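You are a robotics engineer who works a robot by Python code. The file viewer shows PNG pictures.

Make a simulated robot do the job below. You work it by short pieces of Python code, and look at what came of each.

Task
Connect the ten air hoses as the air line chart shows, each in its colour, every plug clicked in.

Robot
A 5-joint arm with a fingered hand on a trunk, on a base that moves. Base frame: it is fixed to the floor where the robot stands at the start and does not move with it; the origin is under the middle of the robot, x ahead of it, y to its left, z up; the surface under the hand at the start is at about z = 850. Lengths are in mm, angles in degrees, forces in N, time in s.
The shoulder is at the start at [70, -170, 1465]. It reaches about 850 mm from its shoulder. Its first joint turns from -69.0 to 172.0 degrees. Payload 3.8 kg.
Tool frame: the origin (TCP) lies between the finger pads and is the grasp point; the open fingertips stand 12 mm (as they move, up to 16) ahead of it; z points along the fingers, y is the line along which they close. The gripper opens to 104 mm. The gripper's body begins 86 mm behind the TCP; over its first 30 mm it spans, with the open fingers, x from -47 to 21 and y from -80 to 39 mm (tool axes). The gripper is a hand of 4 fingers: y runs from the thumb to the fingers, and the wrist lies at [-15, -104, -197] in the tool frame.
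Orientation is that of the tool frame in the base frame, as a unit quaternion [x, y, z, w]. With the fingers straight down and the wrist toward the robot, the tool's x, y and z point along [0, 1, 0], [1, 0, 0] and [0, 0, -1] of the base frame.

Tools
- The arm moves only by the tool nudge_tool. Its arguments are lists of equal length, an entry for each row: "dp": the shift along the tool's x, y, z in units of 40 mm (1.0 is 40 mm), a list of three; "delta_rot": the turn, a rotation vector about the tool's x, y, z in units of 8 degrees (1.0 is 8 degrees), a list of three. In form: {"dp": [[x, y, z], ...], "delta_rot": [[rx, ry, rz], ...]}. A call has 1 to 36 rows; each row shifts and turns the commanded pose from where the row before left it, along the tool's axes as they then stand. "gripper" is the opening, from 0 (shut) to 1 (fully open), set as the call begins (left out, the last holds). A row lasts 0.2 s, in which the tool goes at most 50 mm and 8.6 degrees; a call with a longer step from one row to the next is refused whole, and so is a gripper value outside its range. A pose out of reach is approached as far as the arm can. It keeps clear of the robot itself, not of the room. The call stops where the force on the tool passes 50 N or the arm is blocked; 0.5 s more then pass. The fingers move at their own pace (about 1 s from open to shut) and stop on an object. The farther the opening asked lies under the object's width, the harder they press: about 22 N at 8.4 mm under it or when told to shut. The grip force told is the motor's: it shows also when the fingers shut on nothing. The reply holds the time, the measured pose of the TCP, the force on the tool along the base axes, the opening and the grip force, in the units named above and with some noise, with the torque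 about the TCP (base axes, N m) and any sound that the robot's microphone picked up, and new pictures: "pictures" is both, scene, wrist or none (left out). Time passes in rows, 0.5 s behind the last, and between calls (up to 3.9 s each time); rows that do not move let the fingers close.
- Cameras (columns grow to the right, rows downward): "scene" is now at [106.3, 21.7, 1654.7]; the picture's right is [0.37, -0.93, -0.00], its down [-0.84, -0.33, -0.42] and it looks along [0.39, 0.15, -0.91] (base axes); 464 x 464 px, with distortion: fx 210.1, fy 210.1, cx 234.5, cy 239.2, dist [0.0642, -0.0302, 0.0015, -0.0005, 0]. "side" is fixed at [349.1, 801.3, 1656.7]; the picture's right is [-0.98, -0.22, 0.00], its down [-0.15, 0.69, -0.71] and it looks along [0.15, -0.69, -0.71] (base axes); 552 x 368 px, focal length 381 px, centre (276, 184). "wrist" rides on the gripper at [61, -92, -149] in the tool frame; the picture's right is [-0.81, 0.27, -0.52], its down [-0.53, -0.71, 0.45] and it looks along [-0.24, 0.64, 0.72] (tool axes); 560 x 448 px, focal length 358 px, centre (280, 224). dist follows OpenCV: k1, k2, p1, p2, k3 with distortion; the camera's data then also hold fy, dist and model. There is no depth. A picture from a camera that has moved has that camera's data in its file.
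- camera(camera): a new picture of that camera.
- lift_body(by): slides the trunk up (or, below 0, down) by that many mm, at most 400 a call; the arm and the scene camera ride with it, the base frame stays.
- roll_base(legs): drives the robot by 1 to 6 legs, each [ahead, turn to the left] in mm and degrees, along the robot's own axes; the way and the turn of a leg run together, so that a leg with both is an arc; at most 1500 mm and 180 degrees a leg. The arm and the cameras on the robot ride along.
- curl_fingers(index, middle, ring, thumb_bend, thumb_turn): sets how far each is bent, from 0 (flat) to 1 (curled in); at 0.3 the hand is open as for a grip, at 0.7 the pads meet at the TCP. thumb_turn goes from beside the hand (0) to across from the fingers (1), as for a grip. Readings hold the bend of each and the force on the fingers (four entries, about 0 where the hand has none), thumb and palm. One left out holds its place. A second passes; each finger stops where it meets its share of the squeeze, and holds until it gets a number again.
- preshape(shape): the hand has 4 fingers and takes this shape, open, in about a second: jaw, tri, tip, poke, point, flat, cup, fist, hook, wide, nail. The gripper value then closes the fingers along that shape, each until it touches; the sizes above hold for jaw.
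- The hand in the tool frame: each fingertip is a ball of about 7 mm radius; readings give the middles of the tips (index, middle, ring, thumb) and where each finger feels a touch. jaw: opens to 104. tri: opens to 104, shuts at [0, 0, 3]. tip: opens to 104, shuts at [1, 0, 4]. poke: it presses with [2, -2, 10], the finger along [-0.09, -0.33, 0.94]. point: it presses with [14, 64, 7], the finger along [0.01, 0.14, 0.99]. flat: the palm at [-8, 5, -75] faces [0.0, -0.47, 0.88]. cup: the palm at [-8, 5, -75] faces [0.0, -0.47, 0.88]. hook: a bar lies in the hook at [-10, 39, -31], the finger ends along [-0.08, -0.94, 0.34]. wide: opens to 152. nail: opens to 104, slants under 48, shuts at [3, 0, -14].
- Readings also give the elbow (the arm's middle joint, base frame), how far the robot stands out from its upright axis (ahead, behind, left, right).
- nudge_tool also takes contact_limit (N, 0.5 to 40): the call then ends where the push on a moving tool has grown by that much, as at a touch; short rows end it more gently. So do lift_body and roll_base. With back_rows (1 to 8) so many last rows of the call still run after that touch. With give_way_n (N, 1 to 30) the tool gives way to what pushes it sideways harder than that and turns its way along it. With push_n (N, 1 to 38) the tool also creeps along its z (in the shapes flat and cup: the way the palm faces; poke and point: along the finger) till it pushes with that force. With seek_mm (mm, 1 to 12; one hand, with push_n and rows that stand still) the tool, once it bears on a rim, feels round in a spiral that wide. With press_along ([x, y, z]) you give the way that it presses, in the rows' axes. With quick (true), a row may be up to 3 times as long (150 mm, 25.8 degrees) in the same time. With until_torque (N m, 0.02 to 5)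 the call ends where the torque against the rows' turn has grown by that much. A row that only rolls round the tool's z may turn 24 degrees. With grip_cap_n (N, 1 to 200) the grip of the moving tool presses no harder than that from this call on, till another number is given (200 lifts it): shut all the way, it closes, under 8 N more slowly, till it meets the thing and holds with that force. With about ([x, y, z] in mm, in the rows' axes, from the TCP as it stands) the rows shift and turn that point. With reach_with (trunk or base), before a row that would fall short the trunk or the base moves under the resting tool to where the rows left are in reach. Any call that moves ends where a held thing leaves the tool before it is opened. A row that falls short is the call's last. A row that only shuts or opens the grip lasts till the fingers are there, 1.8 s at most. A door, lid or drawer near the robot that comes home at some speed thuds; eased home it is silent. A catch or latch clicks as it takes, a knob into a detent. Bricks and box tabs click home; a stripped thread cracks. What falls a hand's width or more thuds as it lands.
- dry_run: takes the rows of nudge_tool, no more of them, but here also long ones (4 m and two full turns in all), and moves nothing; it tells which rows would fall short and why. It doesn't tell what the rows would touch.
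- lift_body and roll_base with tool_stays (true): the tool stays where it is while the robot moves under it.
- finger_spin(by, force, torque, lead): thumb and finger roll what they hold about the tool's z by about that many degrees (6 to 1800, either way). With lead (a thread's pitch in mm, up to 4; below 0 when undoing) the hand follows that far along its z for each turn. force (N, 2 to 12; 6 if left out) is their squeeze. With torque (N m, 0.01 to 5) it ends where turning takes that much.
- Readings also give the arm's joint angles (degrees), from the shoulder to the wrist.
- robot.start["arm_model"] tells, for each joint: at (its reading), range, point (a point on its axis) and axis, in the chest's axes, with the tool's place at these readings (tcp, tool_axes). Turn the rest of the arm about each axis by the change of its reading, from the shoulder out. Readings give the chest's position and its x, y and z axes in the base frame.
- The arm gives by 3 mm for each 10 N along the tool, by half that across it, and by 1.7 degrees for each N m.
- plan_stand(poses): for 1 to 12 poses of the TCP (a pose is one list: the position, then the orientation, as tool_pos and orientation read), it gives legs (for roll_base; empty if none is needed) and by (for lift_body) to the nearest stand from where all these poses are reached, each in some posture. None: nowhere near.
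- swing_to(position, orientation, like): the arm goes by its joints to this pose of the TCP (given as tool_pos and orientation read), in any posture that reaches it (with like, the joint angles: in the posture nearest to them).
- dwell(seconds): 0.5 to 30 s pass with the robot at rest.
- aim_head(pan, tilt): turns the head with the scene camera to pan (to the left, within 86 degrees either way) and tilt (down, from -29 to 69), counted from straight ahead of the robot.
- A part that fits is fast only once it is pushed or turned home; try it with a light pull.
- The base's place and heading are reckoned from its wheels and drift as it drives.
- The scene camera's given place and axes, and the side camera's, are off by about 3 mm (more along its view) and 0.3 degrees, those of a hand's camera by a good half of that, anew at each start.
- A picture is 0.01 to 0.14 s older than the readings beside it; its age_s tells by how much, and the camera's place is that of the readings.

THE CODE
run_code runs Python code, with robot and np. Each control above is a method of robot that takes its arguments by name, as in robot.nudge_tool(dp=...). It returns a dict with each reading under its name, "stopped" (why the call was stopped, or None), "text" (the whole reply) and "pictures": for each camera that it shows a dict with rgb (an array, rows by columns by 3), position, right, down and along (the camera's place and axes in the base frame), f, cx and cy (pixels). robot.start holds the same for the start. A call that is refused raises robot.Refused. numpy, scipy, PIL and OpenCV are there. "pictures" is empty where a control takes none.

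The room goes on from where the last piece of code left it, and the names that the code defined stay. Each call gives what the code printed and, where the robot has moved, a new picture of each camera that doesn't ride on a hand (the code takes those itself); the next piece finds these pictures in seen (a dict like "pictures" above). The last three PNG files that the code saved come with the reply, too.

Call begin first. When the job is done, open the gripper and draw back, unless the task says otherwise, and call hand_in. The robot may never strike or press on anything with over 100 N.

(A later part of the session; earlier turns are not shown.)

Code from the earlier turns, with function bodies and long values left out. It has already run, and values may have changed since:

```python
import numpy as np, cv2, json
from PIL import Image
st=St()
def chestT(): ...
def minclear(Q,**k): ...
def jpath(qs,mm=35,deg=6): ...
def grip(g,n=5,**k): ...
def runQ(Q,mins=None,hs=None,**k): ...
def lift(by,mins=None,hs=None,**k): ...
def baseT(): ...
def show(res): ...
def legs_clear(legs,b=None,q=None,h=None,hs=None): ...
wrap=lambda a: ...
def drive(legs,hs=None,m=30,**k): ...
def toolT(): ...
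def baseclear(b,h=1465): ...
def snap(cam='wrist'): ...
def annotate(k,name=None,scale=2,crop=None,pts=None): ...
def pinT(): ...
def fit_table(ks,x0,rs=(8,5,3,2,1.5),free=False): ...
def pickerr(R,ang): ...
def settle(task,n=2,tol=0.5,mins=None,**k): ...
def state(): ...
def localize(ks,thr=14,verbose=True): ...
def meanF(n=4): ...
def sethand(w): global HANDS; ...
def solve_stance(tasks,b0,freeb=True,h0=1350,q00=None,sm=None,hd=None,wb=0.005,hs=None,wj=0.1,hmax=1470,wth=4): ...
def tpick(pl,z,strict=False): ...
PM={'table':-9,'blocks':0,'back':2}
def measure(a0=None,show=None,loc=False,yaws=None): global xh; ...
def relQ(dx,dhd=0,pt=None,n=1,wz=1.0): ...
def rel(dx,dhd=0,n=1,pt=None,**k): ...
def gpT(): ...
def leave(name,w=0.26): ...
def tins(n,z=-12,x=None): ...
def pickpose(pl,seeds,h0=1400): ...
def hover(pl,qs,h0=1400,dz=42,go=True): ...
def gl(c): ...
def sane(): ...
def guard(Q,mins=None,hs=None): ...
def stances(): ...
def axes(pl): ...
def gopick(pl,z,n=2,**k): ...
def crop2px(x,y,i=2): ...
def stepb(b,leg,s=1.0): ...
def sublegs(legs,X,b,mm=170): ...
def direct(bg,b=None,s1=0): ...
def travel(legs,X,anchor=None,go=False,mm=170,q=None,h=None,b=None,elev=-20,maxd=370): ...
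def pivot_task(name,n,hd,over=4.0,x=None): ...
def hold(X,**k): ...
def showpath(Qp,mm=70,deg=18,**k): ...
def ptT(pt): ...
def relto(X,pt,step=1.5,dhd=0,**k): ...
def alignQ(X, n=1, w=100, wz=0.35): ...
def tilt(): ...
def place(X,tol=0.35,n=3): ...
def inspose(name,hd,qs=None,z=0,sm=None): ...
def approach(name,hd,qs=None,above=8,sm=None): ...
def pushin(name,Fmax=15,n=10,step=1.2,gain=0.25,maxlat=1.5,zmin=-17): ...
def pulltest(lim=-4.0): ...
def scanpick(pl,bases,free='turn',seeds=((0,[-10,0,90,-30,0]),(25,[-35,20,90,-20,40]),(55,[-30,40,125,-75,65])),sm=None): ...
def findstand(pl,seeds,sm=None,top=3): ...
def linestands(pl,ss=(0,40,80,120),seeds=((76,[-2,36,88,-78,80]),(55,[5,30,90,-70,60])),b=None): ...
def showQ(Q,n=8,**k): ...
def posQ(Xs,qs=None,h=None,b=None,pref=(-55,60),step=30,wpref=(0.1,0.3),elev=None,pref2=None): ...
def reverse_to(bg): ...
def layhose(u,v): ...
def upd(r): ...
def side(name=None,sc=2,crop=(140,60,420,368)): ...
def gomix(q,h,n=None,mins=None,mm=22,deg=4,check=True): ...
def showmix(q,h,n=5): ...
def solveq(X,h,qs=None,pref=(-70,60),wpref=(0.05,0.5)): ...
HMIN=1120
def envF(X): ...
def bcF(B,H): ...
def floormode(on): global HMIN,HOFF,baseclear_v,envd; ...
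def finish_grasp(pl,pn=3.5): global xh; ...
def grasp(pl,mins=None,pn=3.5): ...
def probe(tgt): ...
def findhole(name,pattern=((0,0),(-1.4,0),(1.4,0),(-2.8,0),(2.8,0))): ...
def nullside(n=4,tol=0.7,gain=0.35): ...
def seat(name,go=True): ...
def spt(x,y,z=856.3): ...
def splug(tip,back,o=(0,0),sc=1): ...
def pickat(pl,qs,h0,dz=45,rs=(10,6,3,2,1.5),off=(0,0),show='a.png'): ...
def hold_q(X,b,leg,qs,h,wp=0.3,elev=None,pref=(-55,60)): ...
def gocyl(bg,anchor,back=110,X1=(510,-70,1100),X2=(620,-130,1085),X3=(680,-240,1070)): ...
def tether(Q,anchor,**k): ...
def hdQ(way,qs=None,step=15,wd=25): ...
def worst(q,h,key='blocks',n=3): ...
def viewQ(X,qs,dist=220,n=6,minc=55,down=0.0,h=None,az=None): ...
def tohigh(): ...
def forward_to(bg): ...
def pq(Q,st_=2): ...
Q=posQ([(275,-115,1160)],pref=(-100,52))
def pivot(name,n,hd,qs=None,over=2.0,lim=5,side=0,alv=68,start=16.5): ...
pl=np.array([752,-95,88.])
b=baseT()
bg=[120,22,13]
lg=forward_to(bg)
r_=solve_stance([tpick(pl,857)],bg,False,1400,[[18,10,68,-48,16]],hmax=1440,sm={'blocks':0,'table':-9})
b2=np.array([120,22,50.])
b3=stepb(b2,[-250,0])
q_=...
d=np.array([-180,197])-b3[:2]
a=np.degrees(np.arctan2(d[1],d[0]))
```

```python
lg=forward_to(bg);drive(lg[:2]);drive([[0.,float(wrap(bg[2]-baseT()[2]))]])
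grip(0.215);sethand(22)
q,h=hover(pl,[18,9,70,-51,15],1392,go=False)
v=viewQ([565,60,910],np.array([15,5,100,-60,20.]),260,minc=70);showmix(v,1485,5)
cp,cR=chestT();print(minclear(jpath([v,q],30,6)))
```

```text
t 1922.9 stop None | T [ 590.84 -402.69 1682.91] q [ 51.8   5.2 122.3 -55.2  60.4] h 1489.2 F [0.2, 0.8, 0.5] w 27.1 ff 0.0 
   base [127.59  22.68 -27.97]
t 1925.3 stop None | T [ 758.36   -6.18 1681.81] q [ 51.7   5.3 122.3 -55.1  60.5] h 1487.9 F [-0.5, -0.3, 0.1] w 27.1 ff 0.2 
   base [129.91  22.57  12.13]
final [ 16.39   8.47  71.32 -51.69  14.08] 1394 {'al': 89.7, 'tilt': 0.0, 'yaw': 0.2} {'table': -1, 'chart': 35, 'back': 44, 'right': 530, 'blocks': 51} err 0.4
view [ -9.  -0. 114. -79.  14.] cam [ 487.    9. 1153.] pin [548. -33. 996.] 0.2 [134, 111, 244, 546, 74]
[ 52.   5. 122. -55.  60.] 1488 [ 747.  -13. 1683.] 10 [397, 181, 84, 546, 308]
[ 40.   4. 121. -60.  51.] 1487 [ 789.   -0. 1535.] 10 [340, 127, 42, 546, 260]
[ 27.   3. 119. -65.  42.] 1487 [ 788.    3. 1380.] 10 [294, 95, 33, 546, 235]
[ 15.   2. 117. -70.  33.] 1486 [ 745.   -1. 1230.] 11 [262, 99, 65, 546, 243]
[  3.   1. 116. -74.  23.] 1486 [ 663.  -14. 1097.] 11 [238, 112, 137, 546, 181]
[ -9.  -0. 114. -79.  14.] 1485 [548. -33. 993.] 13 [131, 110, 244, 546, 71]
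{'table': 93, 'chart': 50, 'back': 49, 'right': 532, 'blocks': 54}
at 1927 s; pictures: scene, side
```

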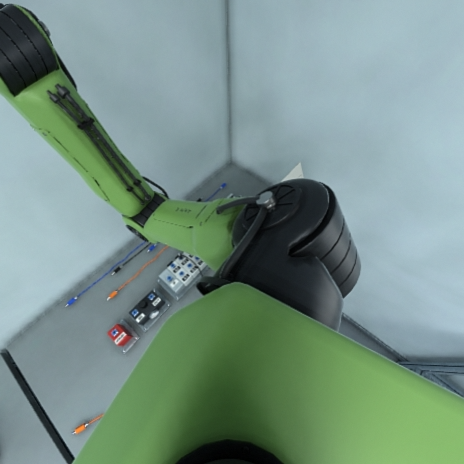

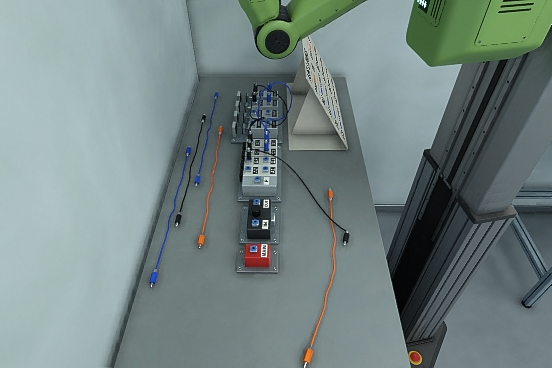

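```python
def fromhigh(v,via=([35,3,134,-62,45],[10,0,130,-72,25]),m=55):
    P_=jpath([st.q,*via,v],35,6);c=minclear(P_);print(c)
    if min(c.values())<m: raise Exception('fromhigh')
    runQ(P_,mins={'blocks':30,'table':40,'chart':35})
v=np.array([-5,0,114,-77,14.]);fromhigh(v);meanF(3);k=snap();localize([k]);annotate(k,'b.png',1.6);print(baseT())
q,h=hover(pl,[18,9,70,-51,15],1392,go=False);showpath([st.q,[8,4,98,-64,14],q],40,10);print(minclear(q,cp=np.r_[chestT()[0][:2],h+45],cR=chestT()[1]))
```

```text
{'table': 162, 'chart': 98, 'back': 84, 'right': 546, 'blocks': 106}
localize n 4 shift [ 0.62 -1.55  0.01  0.19] rms 0.11 dz -0.3
[130.52  20.96  12.04]
final [ 16.39   8.29  70.64 -50.98  14.  ] 1397 {'al': 89.6, 'tilt': 0.0, 'yaw': 0.4} {'table': -1, 'chart': 35, 'back': 44, 'right': 530, 'blocks': 51} err 0.6
[ -5.   0. 114. -77.  14.] [ 590.  -29. 1023.] 12 [163, 109, 205, 544, 105]
[ -2.   1. 110. -74.  14.] [ 619.  -31. 1024.] 11 [164, 100, 176, 544, 109]
[  1.   2. 106. -70.  14.] [ 649.  -34. 1026.] 9 [167, 94, 148, 544, 117]
[  5.   3. 102. -67.  14.] [ 678.  -37. 1030.] 8 [171, 90, 120, 544, 123]
[  8.   4.  98. -64.  14.] [ 707.  -41. 1035.] 7 [176, 80, 92, 544, 134]
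[ 10.   5.  91. -61.  14.] [ 720.  -52. 1012.] 5 [153, 71, 78, 543, 117]
[ 12.   6.  84. -57.  14.] [731. -64. 990.] 3 [131, 62, 66, 539, 103]
[ 14.   7.  77. -54.  14.] [740. -79. 969.] 1 [110, 55, 56, 536, 92]
[ 16.   8.  71. -51.  14.] [748. -94. 948.] -1 [90, 49, 49, 532, 84]
{'table': 43, 'chart': 42, 'back': 49, 'right': 532, 'blocks': 58}
at 1933 s; pictures: scene, side, b.png
```

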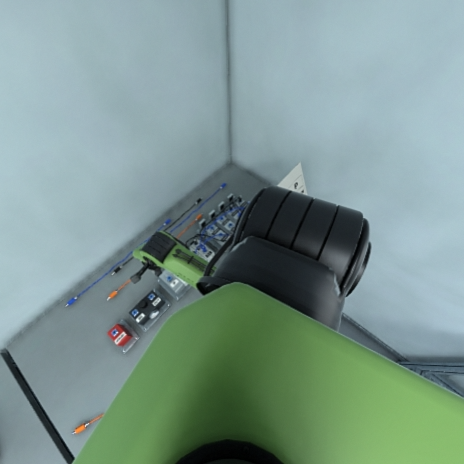

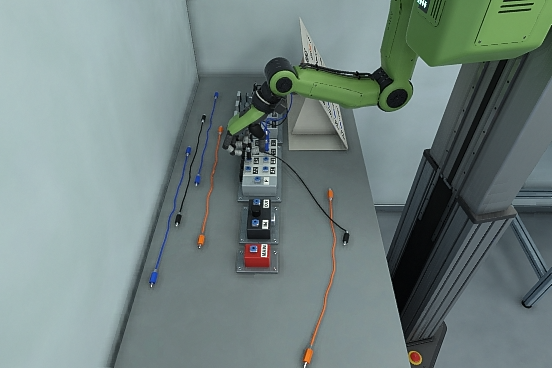

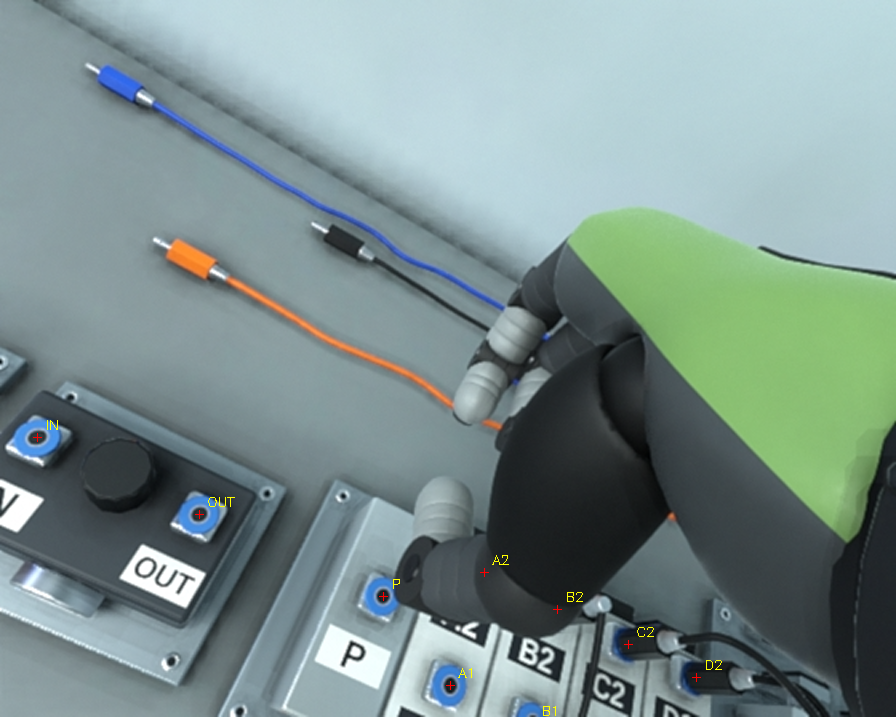

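```python
runQ(jpath([st.q,[8,4,98,-64,14],q],25,5),mins={'blocks':30,'table':40,'chart':30});lift(h+50-st.cp[2])
meanF(3);k=snap();x,info,im=fit_table([k],pl,rs=(10,6,3,2,1.5));print('plug',x,info['inl'])
Image.fromarray(im).save('a.png');annotate(k,'b.png',1.6)
```

```text
plug [748.38 -95.31  89.44 856.28  -0.02   0.48] 0.88
at 1938 s; pictures: scene, side, a.png, b.png
```

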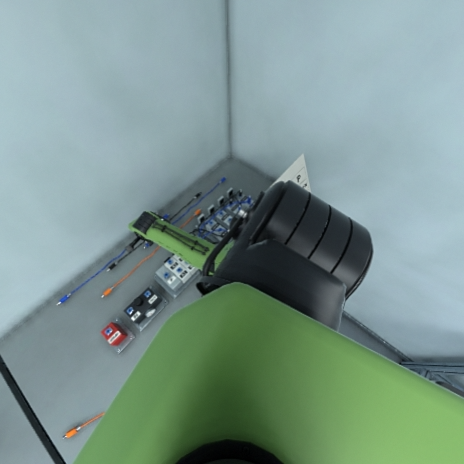

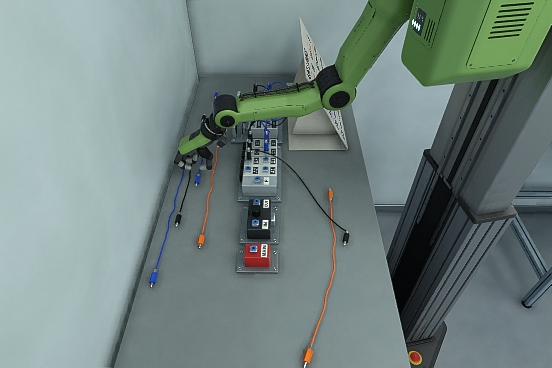

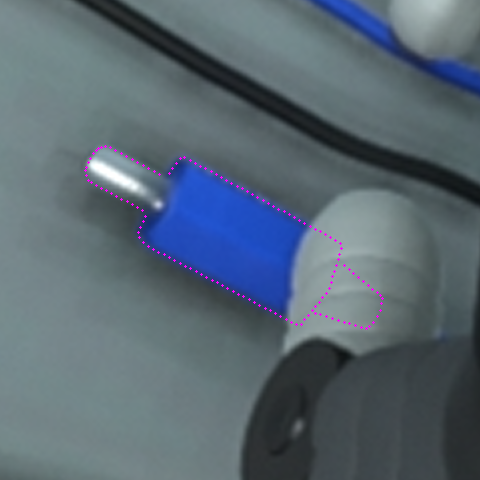

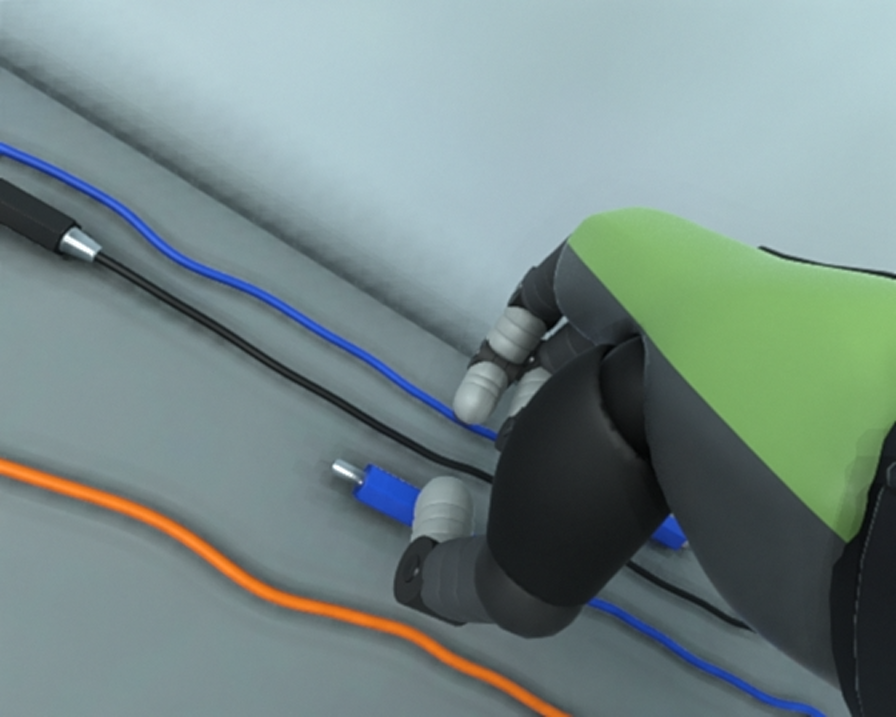

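```python
pl=x[:3].copy();im=grasp(pl);Image.fromarray(im).save('a.png')
lift(1485-st.cp[2],mins=PM);state()
Q=posQ([(735,-10,1080)],pref=(-55,25));pq(Q)
travel([[0,50-baseT()[2]]],(715,120,1130),q=Q[-1])
```

```text
err [-0.08 -0.13 -0.14] {'al': 90.3, 'tilt': -0.0, 'yaw': -0.2}
  pin [748.75 -96.57 857.43] F [-0.7, 0.4, 1.5] None w 22.2 ff 0.1 [0.1, 0.0, 0.0, 0.0, 0.0, 0.0] tips [[1.8, 17.3, -14.2], [2.4, -18.7, -15.2]] touch None h 1409.4
Traceback (most recent call last):
  File "code286", line 1, in <module>
    pl=x[:3].copy();im=grasp(pl);Image.fromarray(im).save('a.png')
                       ~~~~~^^^^
  File "code191", line 13, in grasp
    r=gopick(pl,853,14,contact_limit=3.0);state();t=(st.r['touch'] or [None]*4)[0]
                                                     ~~~~^^^^^^^^^
KeyError: 'touch'
at 1944 s; pictures: scene, side
```

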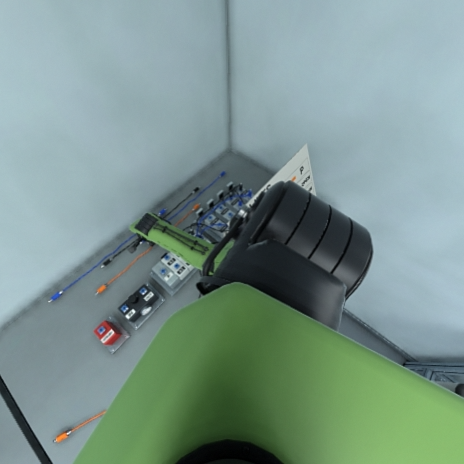

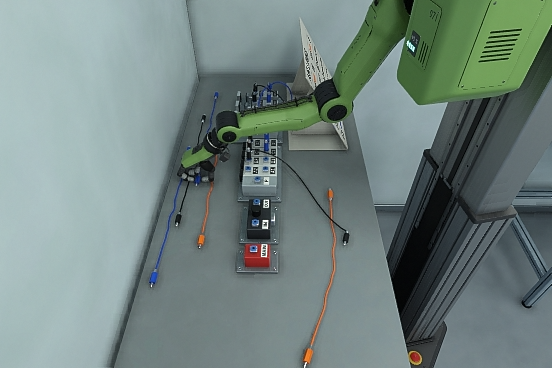

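```python
def grasp(pl,mins=None,pn=3.5):
    mins=mins or PM
    gopick(pl,pinT()[2],max(1,int(np.linalg.norm(pinT()[:2]-pl[:2])/12)))
    dz=min(st.cp[2]+HOFF-HMIN-5,pinT()[2]-870)
    if dz>1: lift(-dz,mins=mins)
    gopick(pl,867,1);e=settle(tpick(pl,867),mins=mins);print('err',e[:3],{k:round(float(v),1) for k,v in pickerr(toolT()[1],pl[2]).items()})
    r=gopick(pl,853,14,contact_limit=3.0);state();t=(st.r.get('touch') or [None]*4)[0]
    if pinT()[2]>858.8 and not(pinT()[2]<861 and t is not None and t[2]>-8 and t[1]<20): raise Exception('touched high')
    return finish_grasp(pl,pn)
print(meanF(3));state();print(minclear(st.q));k=snap();annotate(k,'b.png',3,(150,170,350,380))
```

```text
[0.36 0.49 1.86]
  pin [749.06 -96.43 858.09] F [0.7, 1.1, 0.6] [0.27, 0.55, 1.86] w 21.7 ff 0.1 [0.4, 0.1, 0.0, 0.0, 0.0, 0.0] tips [[1.8, 17.7, -12.9], [2.4, -18.7, -15.2]] touch [[6.0, 14.0, -6.2], None, None, None] h 1409.4
{'table': 0, 'chart': 41, 'back': 47, 'right': 532, 'blocks': 48}
at 1945 s; pictures: scene, side, b.png
```

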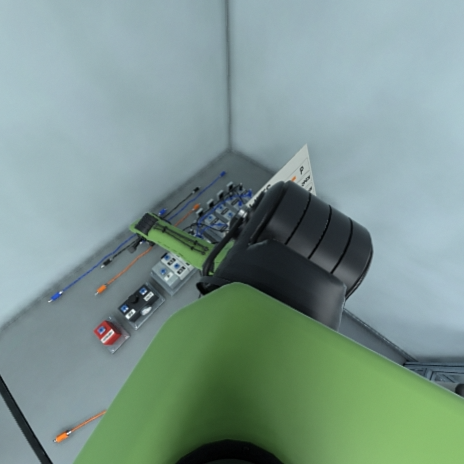

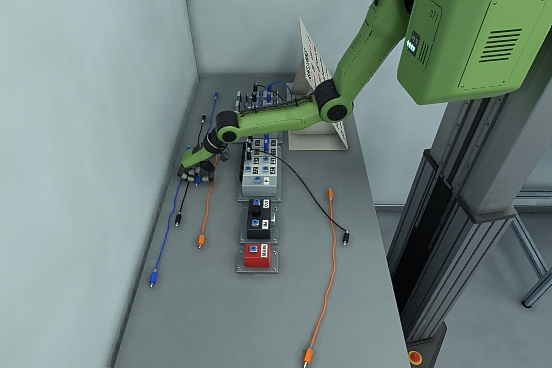

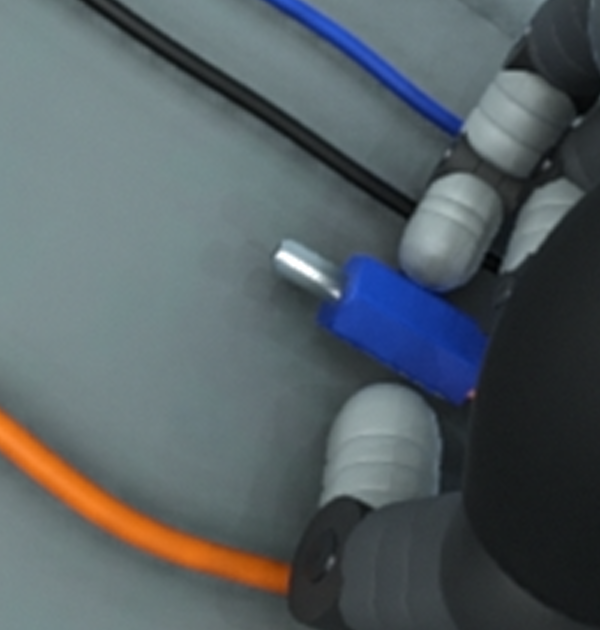

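```python
im=finish_grasp(pl);Image.fromarray(im).save('a.png')
lift(1485-st.cp[2],mins=PM);state()
Q=posQ([(735,-10,1080)],pref=(-55,25));pq(Q)
travel([[0,50-baseT()[2]]],(715,120,1130),q=Q[-1])
```

```text
pin [749.06 -96.73 857.34] F [1.2, 0.0, 3.7] [0.53, -0.03, 3.19] w 10.4 ff 5.0 [4.6, 0.1, 0.0, 0.1, 4.7, 0.1] tips [[3.9, 10.9, -14.3], [2.6, -14.1, -15.2]] touch [[3.0, 6.4, -13.1], None, None, [2.6, -7.4, -13.3]] h 1409.4
  pin [749.54 -97.19 869.97] F [0.6, -0.1, 0.5] [-0.07, -0.02, -0.08] w 7.8 ff 10.1 [8.6, 0.1, 0.0, 0.1, 7.8, 0.0] tips [[2.7, 9.8, -13.7], [2.6, -14.1, -15.2]] touch [[3.6, 6.0, -13.1], None, None, [3.1, -9.2, -12.9]] h 1421.8
[  4.26  -1.29 -11.09  -0.8   96.77  18.47] 0.73
  pin [749.28 -95.34 933.3 ] F [0.0, -0.6, 0.4] None w 7.7 ff 10.2 [9.0, 0.1, 0.1, 0.0, 8.4, 0.0] tips [[4.0, 9.8, -13.5], [2.6, -14.1, -15.2]] touch [[3.4, 6.0, -12.7], None, None, [3.3, -9.3, -13.1]] h 1487.4
[ 17.   8.  67. -48.  13.] [749. -95. 933.] -1 [75, 48, 50, 534, 81]
[ 13.   7.  81. -51.  17.] [745. -67. 982.] 3 [123, 58, 57, 537, 107]
[ 10.   5.  92. -53.  22.] [ 740.  -38. 1031.] 7 [171, 73, 64, 545, 142]
[  8.   2. 100. -55.  25.] [ 735.  -10. 1080.] 10 [219, 93, 72, 545, 183]
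[  8.   2. 100. -55.  25.] [ 735.  -10. 1080.] 10 [219, 93, 72, 545, 183]
[ 0. 13.] [  6.  -7. 107. -57.  59.] [ 723.   53. 1130.] [ 702.  182. 1130.] clr 89 tether 0 base 82
[ 0. 13.] [ -0.  12. 114. -55.  60.] [ 722.   55. 1130.] [ 701.  184. 1130.] clr 79 tether 0 base 76
[ 0. 13.] [-17.  43. 118. -39.  61.] [ 721.   51. 1132.] [ 700.  180. 1132.] clr 60 tether 0 base 51
at 1951 s; pictures: scene, side, a.png
```

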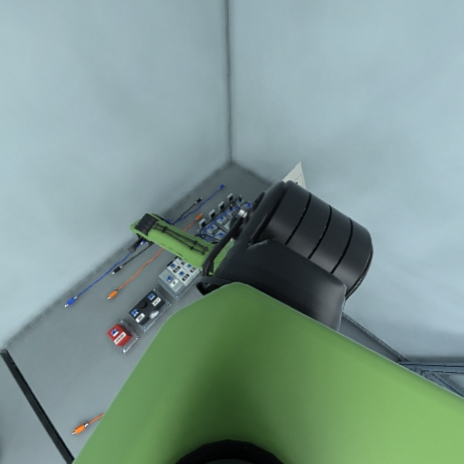

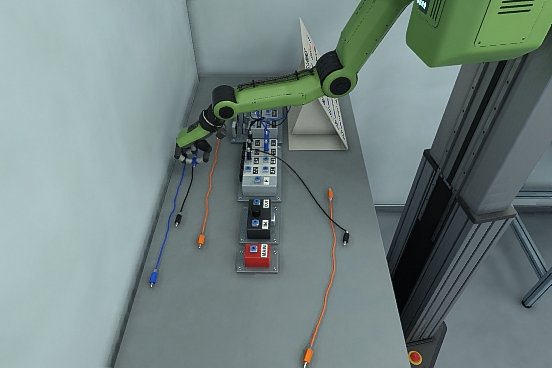

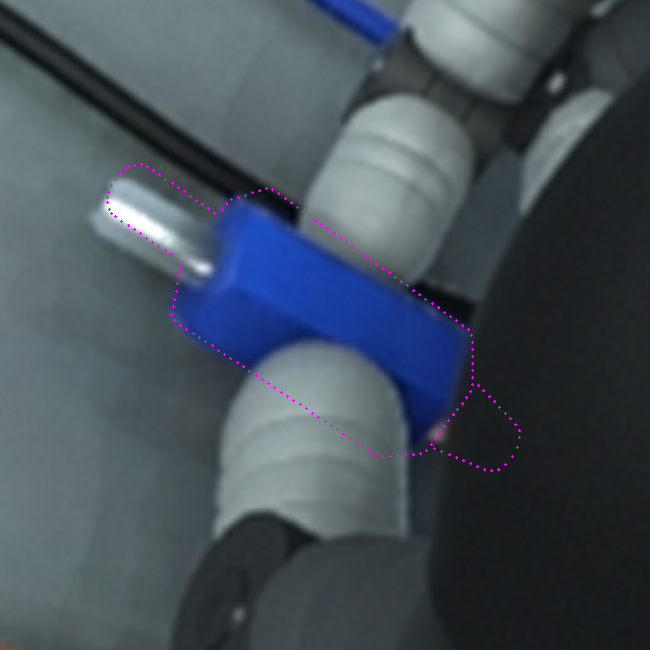

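```python
runQ(jpath(list(Q),25,5))
for X in [(725,60,1120),(720,190,1150),(705,320,1170)]:
    travel([[0,min(13,50-baseT()[2])]],X,go=True)
robot.dwell(seconds=0.5);k,im=measure(a0=[88,95],show='b.png');side('a.png',2.5,(100,80,380,368))
```

```text
base [127.23  20.73  24.84] {'pin': [712.8, 127.8, 1119.5], 'elev': 17, 'azim': 73, 'hd': 24} [8.3, 8.0] 7.2
  base [127.85  24.78  38.14] {'pin': [695.1, 257.3, 1148.2], 'elev': 19, 'azim': 86, 'hd': 36} [8.1, 7.9] 7.2
  base [129.66  20.1   49.74] {'pin': [673.5, 372.7, 1170.3], 'elev': 17, 'azim': 98, 'hd': 45} [7.9, 7.7] 7.2
  xh [ 5.97 -1.69 -9.68  2.07 92.24 -4.89] inl 0.95 158 [-0.02 -0.03] tip [ 30.94  -0.79 -10.65]
at 1966 s; pictures: scene, side, b.png, a.png
```

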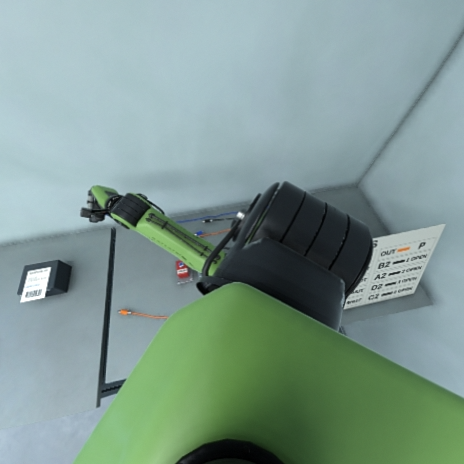

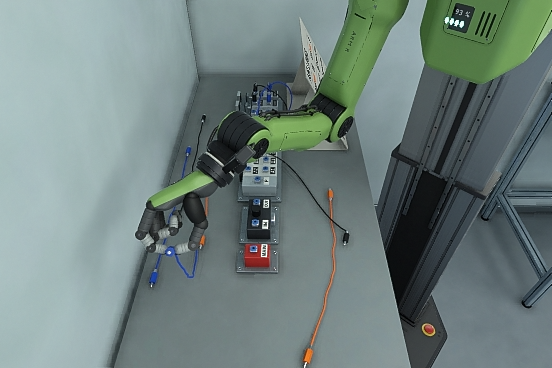

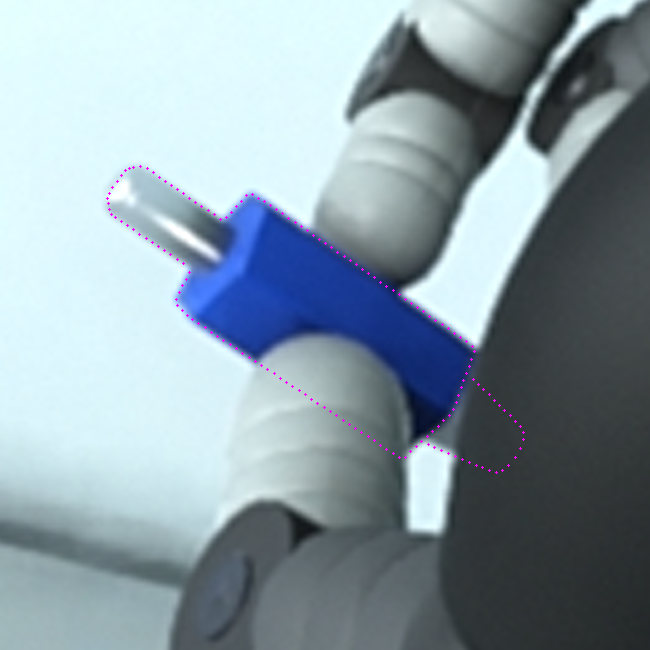

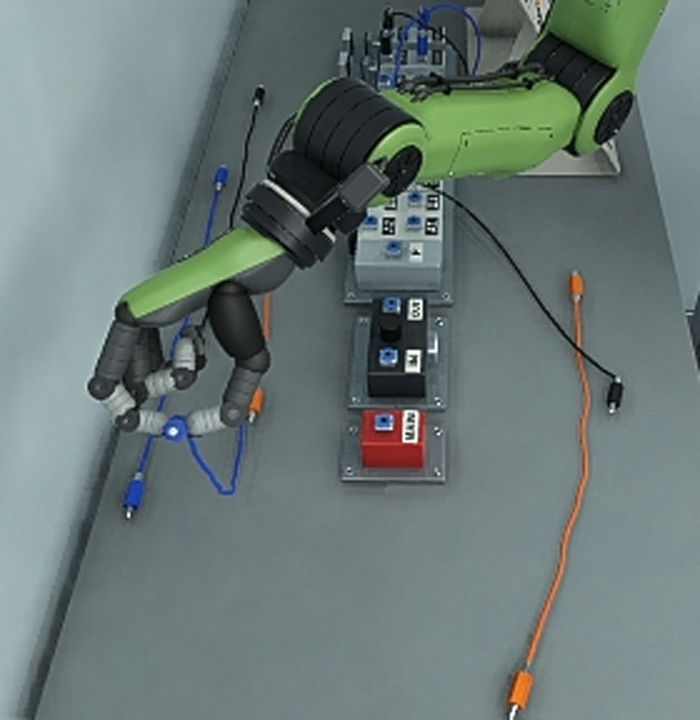

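```python
Q=posQ([(690,500,1195)],pref=(-50,55));pq(Q)
if min(minclear(Q).values())>60: runQ(jpath(list(Q),25,5))
travel([[-250.,0]],(600,490,1200))
side('a.png',2.5,(100,80,380,368))
```

```text
[ 11.   7. 106. -55.  60.] [ 672.  372. 1171.] 45 [258, 199, 129, 639, 228]
[ 19.   3.  98. -53.  58.] [ 679.  423. 1181.] 48 [271, 246, 122, 639, 231]
[ 26.  -1.  87. -50.  55.] [ 686.  474. 1190.] 50 [291, 282, 113, 639, 244]
[ 31.  -2.  82. -49.  55.] [ 690.  500. 1195.] 52 [305, 300, 108, 639, 255]
[-125.    0.] [ 33.  -8.  80. -56.  60.] [ 642.  537. 1200.] [ 561.  442. 1200.] clr 150 tether 0 base 52
[-125.    0.] [ 60.  -6.  28. -29.  61.] [ 635.  527. 1203.] [ 554.  432. 1203.] clr 159 tether 0 base 133
at 1970 s; pictures: scene, side, a.png
```

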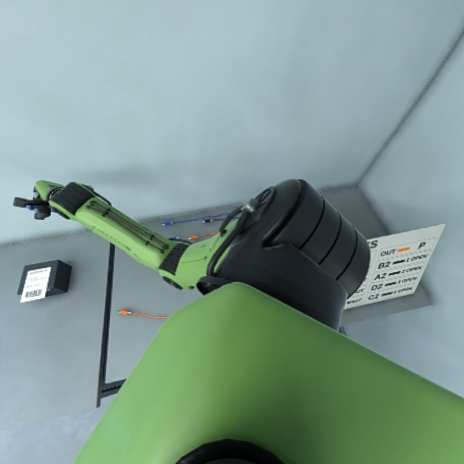

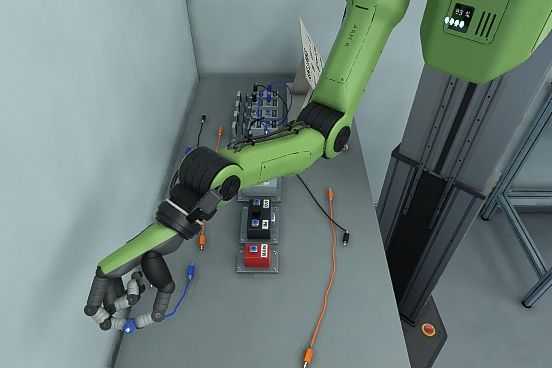

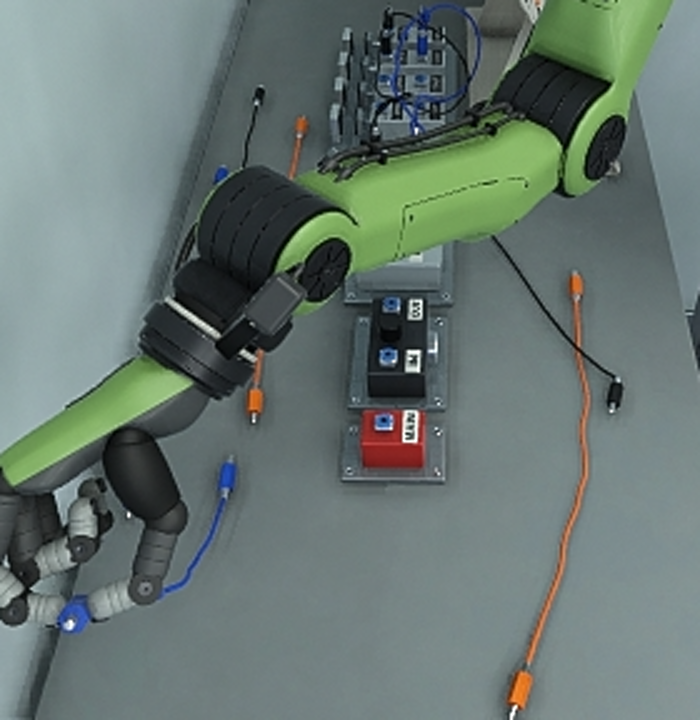

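```python
travel([[-125.,0]],(630,500,1200),go=True);travel([[-125.,0]],(560,465,1200),go=True)
Q=posQ([(470,400,1200),(440,280,1195)],pref=(-55,55));pq(Q)
side('a.png',2.5,(100,80,380,368))
```

```text
base [ 49.59 -73.96  49.64] {'pin': [582.8, 447.7, 1201.7], 'elev': 21, 'azim': 98, 'hd': 57} [7.7, 7.9] 7.1
  base [ -32.9  -171.95   49.84] {'pin': [515.8, 415.8, 1199.7], 'elev': 16, 'azim': 99, 'hd': 60} [8.2, 7.5] 6.8
[ 55.  -7.  44. -50.  60.] [ 516.  416. 1200.] 60 [333, 297, 273, 448, 307]
[ 67.  -8.  29. -70.  57.] [ 485.  391. 1199.] 64 [336, 335, 294, 448, 320]
[ 68.  -8.  30. -86.  56.] [ 459.  351. 1198.] 71 [332, 339, 314, 448, 305]
[ 70.  -7.  28. -98.  52.] [ 446.  304. 1196.] 166 [325, 340, 321, 448, 288]
[  70.   -6.   25. -103.   50.] [ 441.  281. 1195.] -141 [321, 340, 314, 448, 276]
at 1977 s; pictures: scene, side, a.png
```

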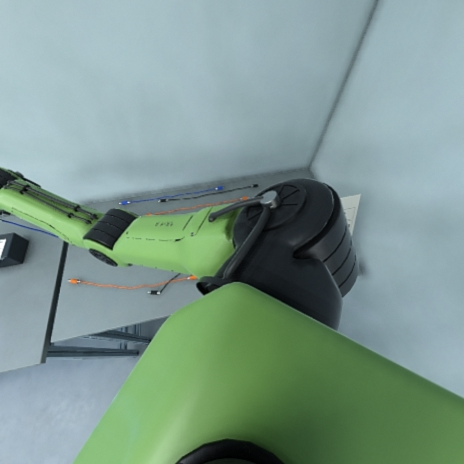

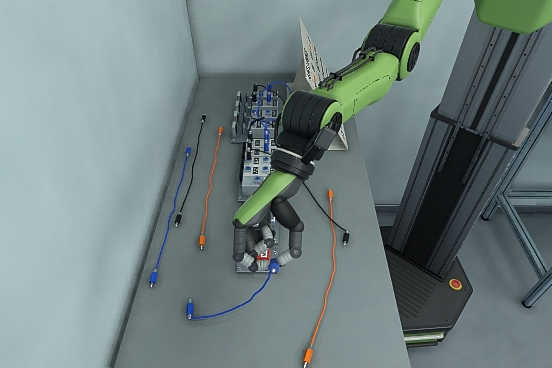

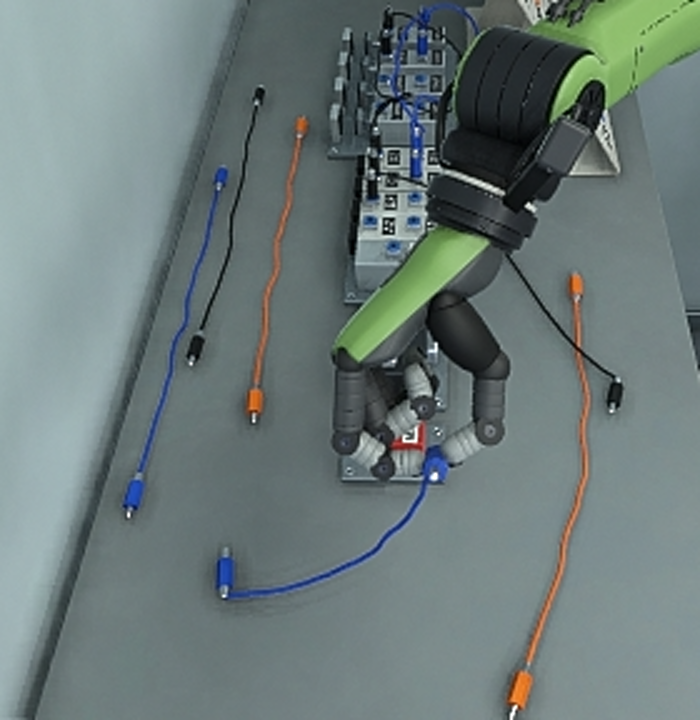

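```python
b=baseT();bv=np.array([-182,195,45.]);d=bv[:2]-b[:2];a=np.degrees(np.arctan2(d[1],d[0]));L=np.linalg.norm(d);print(a,L)
t3=(a-b[2])/4
plan=[([[0,t3]],(450,400,1195)),([[0,t3]],(380,365,1195)),([[0,t3]],(345,310,1190)),([[0,t3]],(340,240,1180)),([[L/3,0]],(370,170,1150)),([[L/3,0]],(400,120,1120)),([[L/3,0]],(400,100,1100)),([[0,45-a]],(400,80,1100))]
q_,b_=st.q.copy(),b
for lg,X in plan:
    q0=q_;q_,b2=travel(lg,X,q=q_,b=b_,h=1485);b_=b2
```

```text
112.11287252822302 396.0884212491789
[0. 8.] [ 39.  -8.  71. -58.  60.] [ 489.  366. 1195.] [ 412.  432. 1195.] clr 247 tether 0 base 200
[0. 8.] [ 33.   1.  81. -56.  60.] [ 488.  366. 1195.] [ 410.  432. 1195.] clr 226 tether 0 base 186
[0. 8.] [ 17.   7. 103. -56.  60.] [ 416.  336. 1195.] [ 343.  392. 1195.] clr 187 tether 0 base 174
[0. 8.] [ 11.  20. 108. -55.  60.] [ 415.  336. 1195.] [ 343.  392. 1195.] clr 148 tether 0 base 164
[ 0. 16.] [-13.  52. 125. -57.  60.] [ 407.  255. 1190.] [ 276.  357. 1190.] clr 103 tether 0 base 129
[ 0. 16.] [-45.  87. 138. -93.  58.] [ 396.  192. 1175.] [ 283.  294. 1175.] clr 293 tether 0 base 77
[132.   0.] [ -64.   75.  134. -108.   44.] [ 395.  124. 1127.] [ 346.  246. 1127.] clr 242 tether 0 base 77
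[132.   0.] [ -64.   52.  109. -108.   31.] [ 444.   74. 1077.] [ 394.  197. 1077.] clr 145 tether 0 base 126
[132.   0.] [ -64.   40.   85. -108.   43.] [ 443.   36. 1080.] [ 393.  158. 1080.] clr 138 tether 0 base 155
[  0. -13.] [ -58.   39.   69. -108.   48.] [ 425.  144. 1088.] [ 397.    5. 1088.] clr 123 tether 0 base 158
[  0. -13.] [ -63.   52.   93. -108.   50.] [ 420.  149. 1089.] [ 392.   10. 1089.] clr 166 tether 0 base 158
[  0. -13.] [ -60.   63.  106. -106.   52.] [ 417.  152. 1090.] [ 390.   14. 1090.] clr 178 tether 0 base 158
[  0. -13.] [-53.  71. 116. -99.  55.] [ 414.  153. 1094.] [ 388.   15. 1094.] clr 191 tether 0 base 158
[  0. -13.] [-47.  76. 122. -83.  59.] [ 411.  150. 1099.] [ 384.   14. 1099.] clr 207 tether 0 base 158
at 1977 s; pictures: none, as the robot has not moved
```

```python
for lg,X in plan[:3]: travel(lg,X,go=True)
im1=side(None,2.5,(170,130,400,368))
b=baseT();d=bv[:2]-b[:2];a=np.degrees(np.arctan2(d[1],d[0]));L=np.linalg.norm(d)
travel([[0,a-b[2]]],(345,240,1165),go=True)
im2=side(None,2.5,(170,130,400,368));Image.fromarray(np.hstack([im1,im2])).save('a.png');state()
```

```text
base [ -30.2  -168.78   65.34] {'pin': [411.4, 429.7, 1195.3], 'elev': 18, 'azim': 111, 'hd': 64} [9.7, 8.8] 7.4
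  base [ -32.24 -168.82   80.64] {'pin': [340.4, 397.6, 1198.6], 'elev': 9, 'azim': 128, 'hd': 68} [8.4, 7.5] 7.1
  base [ -32.84 -172.17   95.94] {'pin': [276.2, 353.4, 1188.3], 'elev': -22, 'azim': 153, 'hd': 78} [8.3, 7.4] 7.1
  base [ -33.61 -170.81  112.24] {'pin': [283.7, 294.6, 1160.6], 'elev': -76, 'azim': -158, 'hd': 56} [8.6, 7.6] 7.1
  pin [ 283.68  294.57 1160.57] F [-0.4, -0.4, 0.4] None w 7.1 ff 9.3 [8.6, 0.0, 0.1, 0.1, 7.6, 0.1] tips [[4.6, 9.4, -13.8], [4.2, -14.1, -14.8]] touch [[1.6, 3.8, -10.0], None, None, [2.8, -7.9, -12.2]] h 1486.8
at 2000 s; pictures: scene, side, a.png
```

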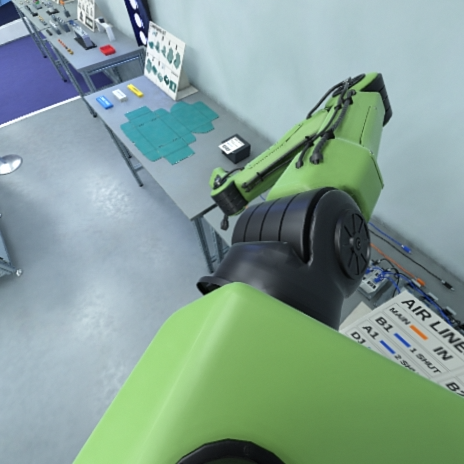

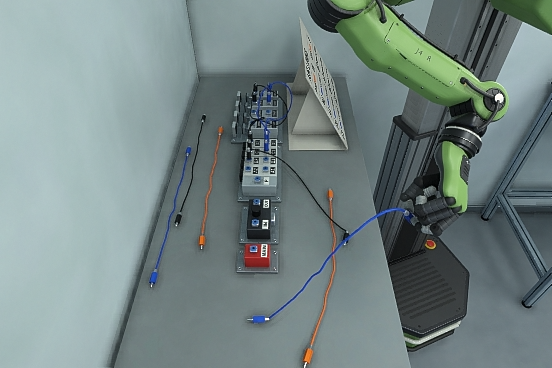

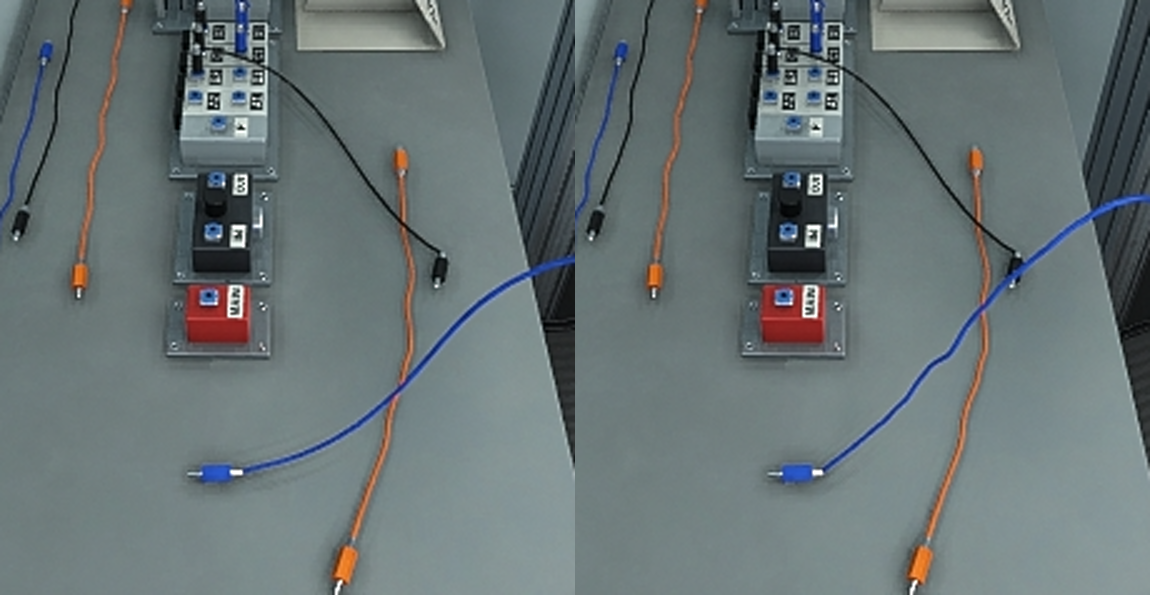

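```python
L=np.linalg.norm(bv[:2]-baseT()[:2])
for X in [(345,200,1140),(360,150,1115),(370,120,1100)]: travel([[L/3,0]],X,go=True)
im1=side(None,2.5,(170,130,400,368))
travel([[0,45-baseT()[2]]],(380,90,1100),go=True)
im2=side(None,2.5,(170,130,400,368));Image.fromarray(np.hstack([im1,im2])).save('a.png');state()
```

```text
base [-83.21 -46.23 112.24] {'pin': [320.7, 275.2, 1124.6], 'elev': -69, 'azim': -88, 'hd': 23} [8.4, 7.6] 7.1
  base [-128.36   72.49  112.24] {'pin': [344.5, 228.3, 1075.9], 'elev': -43, 'azim': -90, 'hd': -6} [9.5, 9.2] 6.9
  base [-179.64  196.15  112.54] {'pin': [363.9, 180.6, 1069.6], 'elev': -34, 'azim': -96, 'hd': -30} [8.7, 8.7] 6.8
  base [-182.64  194.65   45.24] {'pin': [357.3, 8.9, 1098.4], 'elev': -75, 'azim': 135, 'hd': -27} [8.3, 8.2] 6.6
  pin [ 357.25    8.86 1098.43] F [0.2, -0.1, -0.4] None w 6.6 ff 10.6 [8.3, 0.0, 0.1, 0.1, 8.2, 0.1] tips [[4.6, 9.4, -13.8], [3.6, -12.9, -14.8]] touch [[0.9, 5.3, -8.8], None, None, [1.6, -8.0, -10.2]] h 1487.1
at 2026 s; pictures: scene, side, a.png
```

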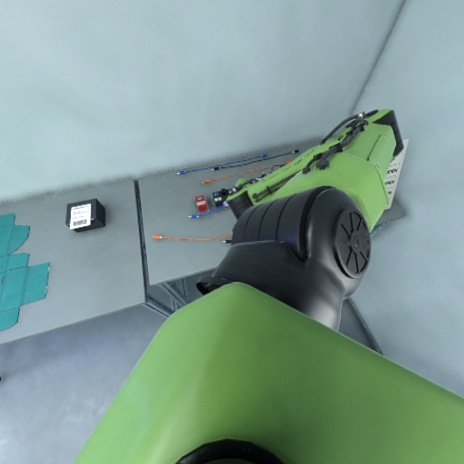

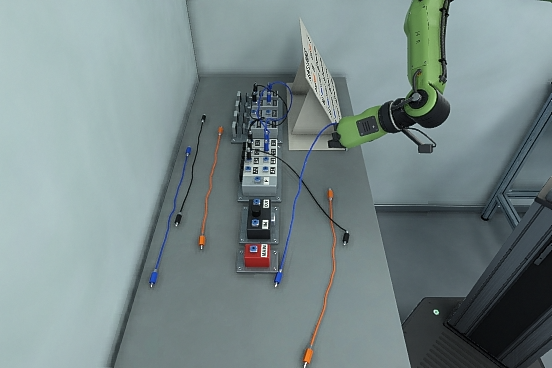

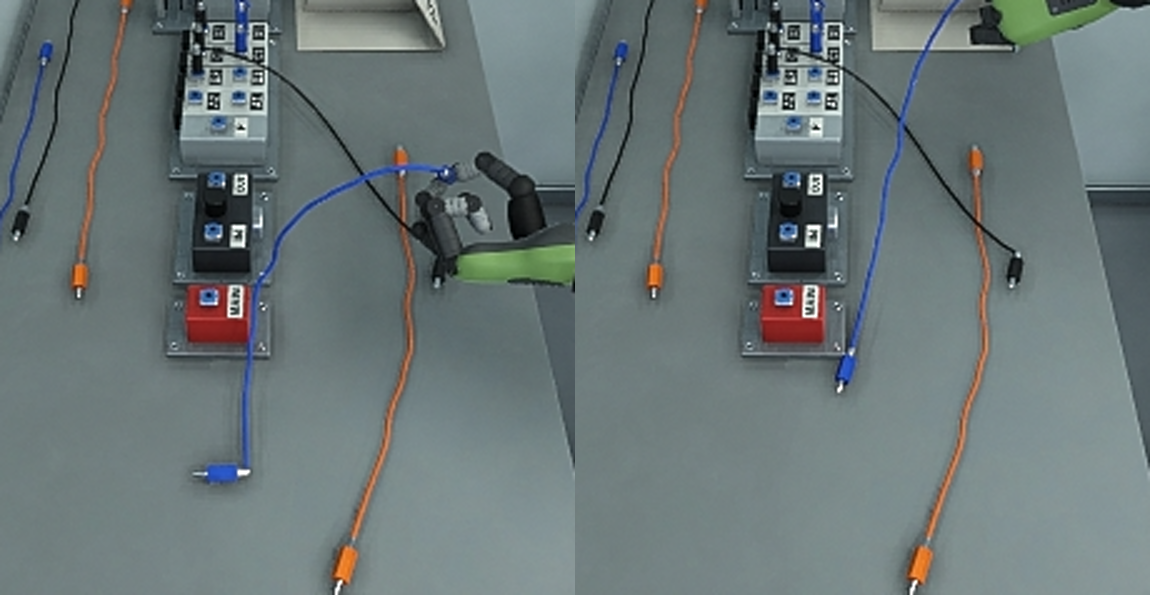

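```python
k,im=measure(a0=[80,88,95],show='b.png')
Q=posQ([(330,-95,1105)],pref=(-98,55));pq(Q,2)
if min(minclear(Q).values())>80: runQ(jpath(list(Q),20,5))
robot.dwell(seconds=0.5);state();side('a.png',3,(230,110,430,330))
```

```text
xh [ 5.11 -1.47 -8.57  0.15 85.65 -4.31] inl 0.93 159 [ 0.05 -0.35] tip [30.04 -1.41 -6.68]
[-47.  74. 125. -88.  59.] [ 357.    9. 1099.] -27 [239, 241, 450, 544, 228]
[-49.  72. 122. -97.  55.] [ 344.  -43. 1102.] -40 [241, 195, 460, 539, 233]
[ -52.   71.  118. -101.   51.] [ 330.  -95. 1104.] -49 [240, 149, 470, 534, 237]
[ -52.   71.  118. -101.   51.] [ 330.  -95. 1104.] -49 [240, 149, 470, 534, 237]
  pin [ 330.01  -94.58 1104.9 ] F [0.3, 0.6, -0.2] None w 6.6 ff 10.2 [8.3, 0.1, 0.1, 0.0, 8.5, 0.1] tips [[4.6, 9.4, -13.8], [3.6, -12.9, -14.8]] touch [[1.5, 4.5, -9.4], None, None, [2.2, -8.4, -10.7]] h 1487.1
at 2028 s; pictures: scene, side, b.png, a.png
```

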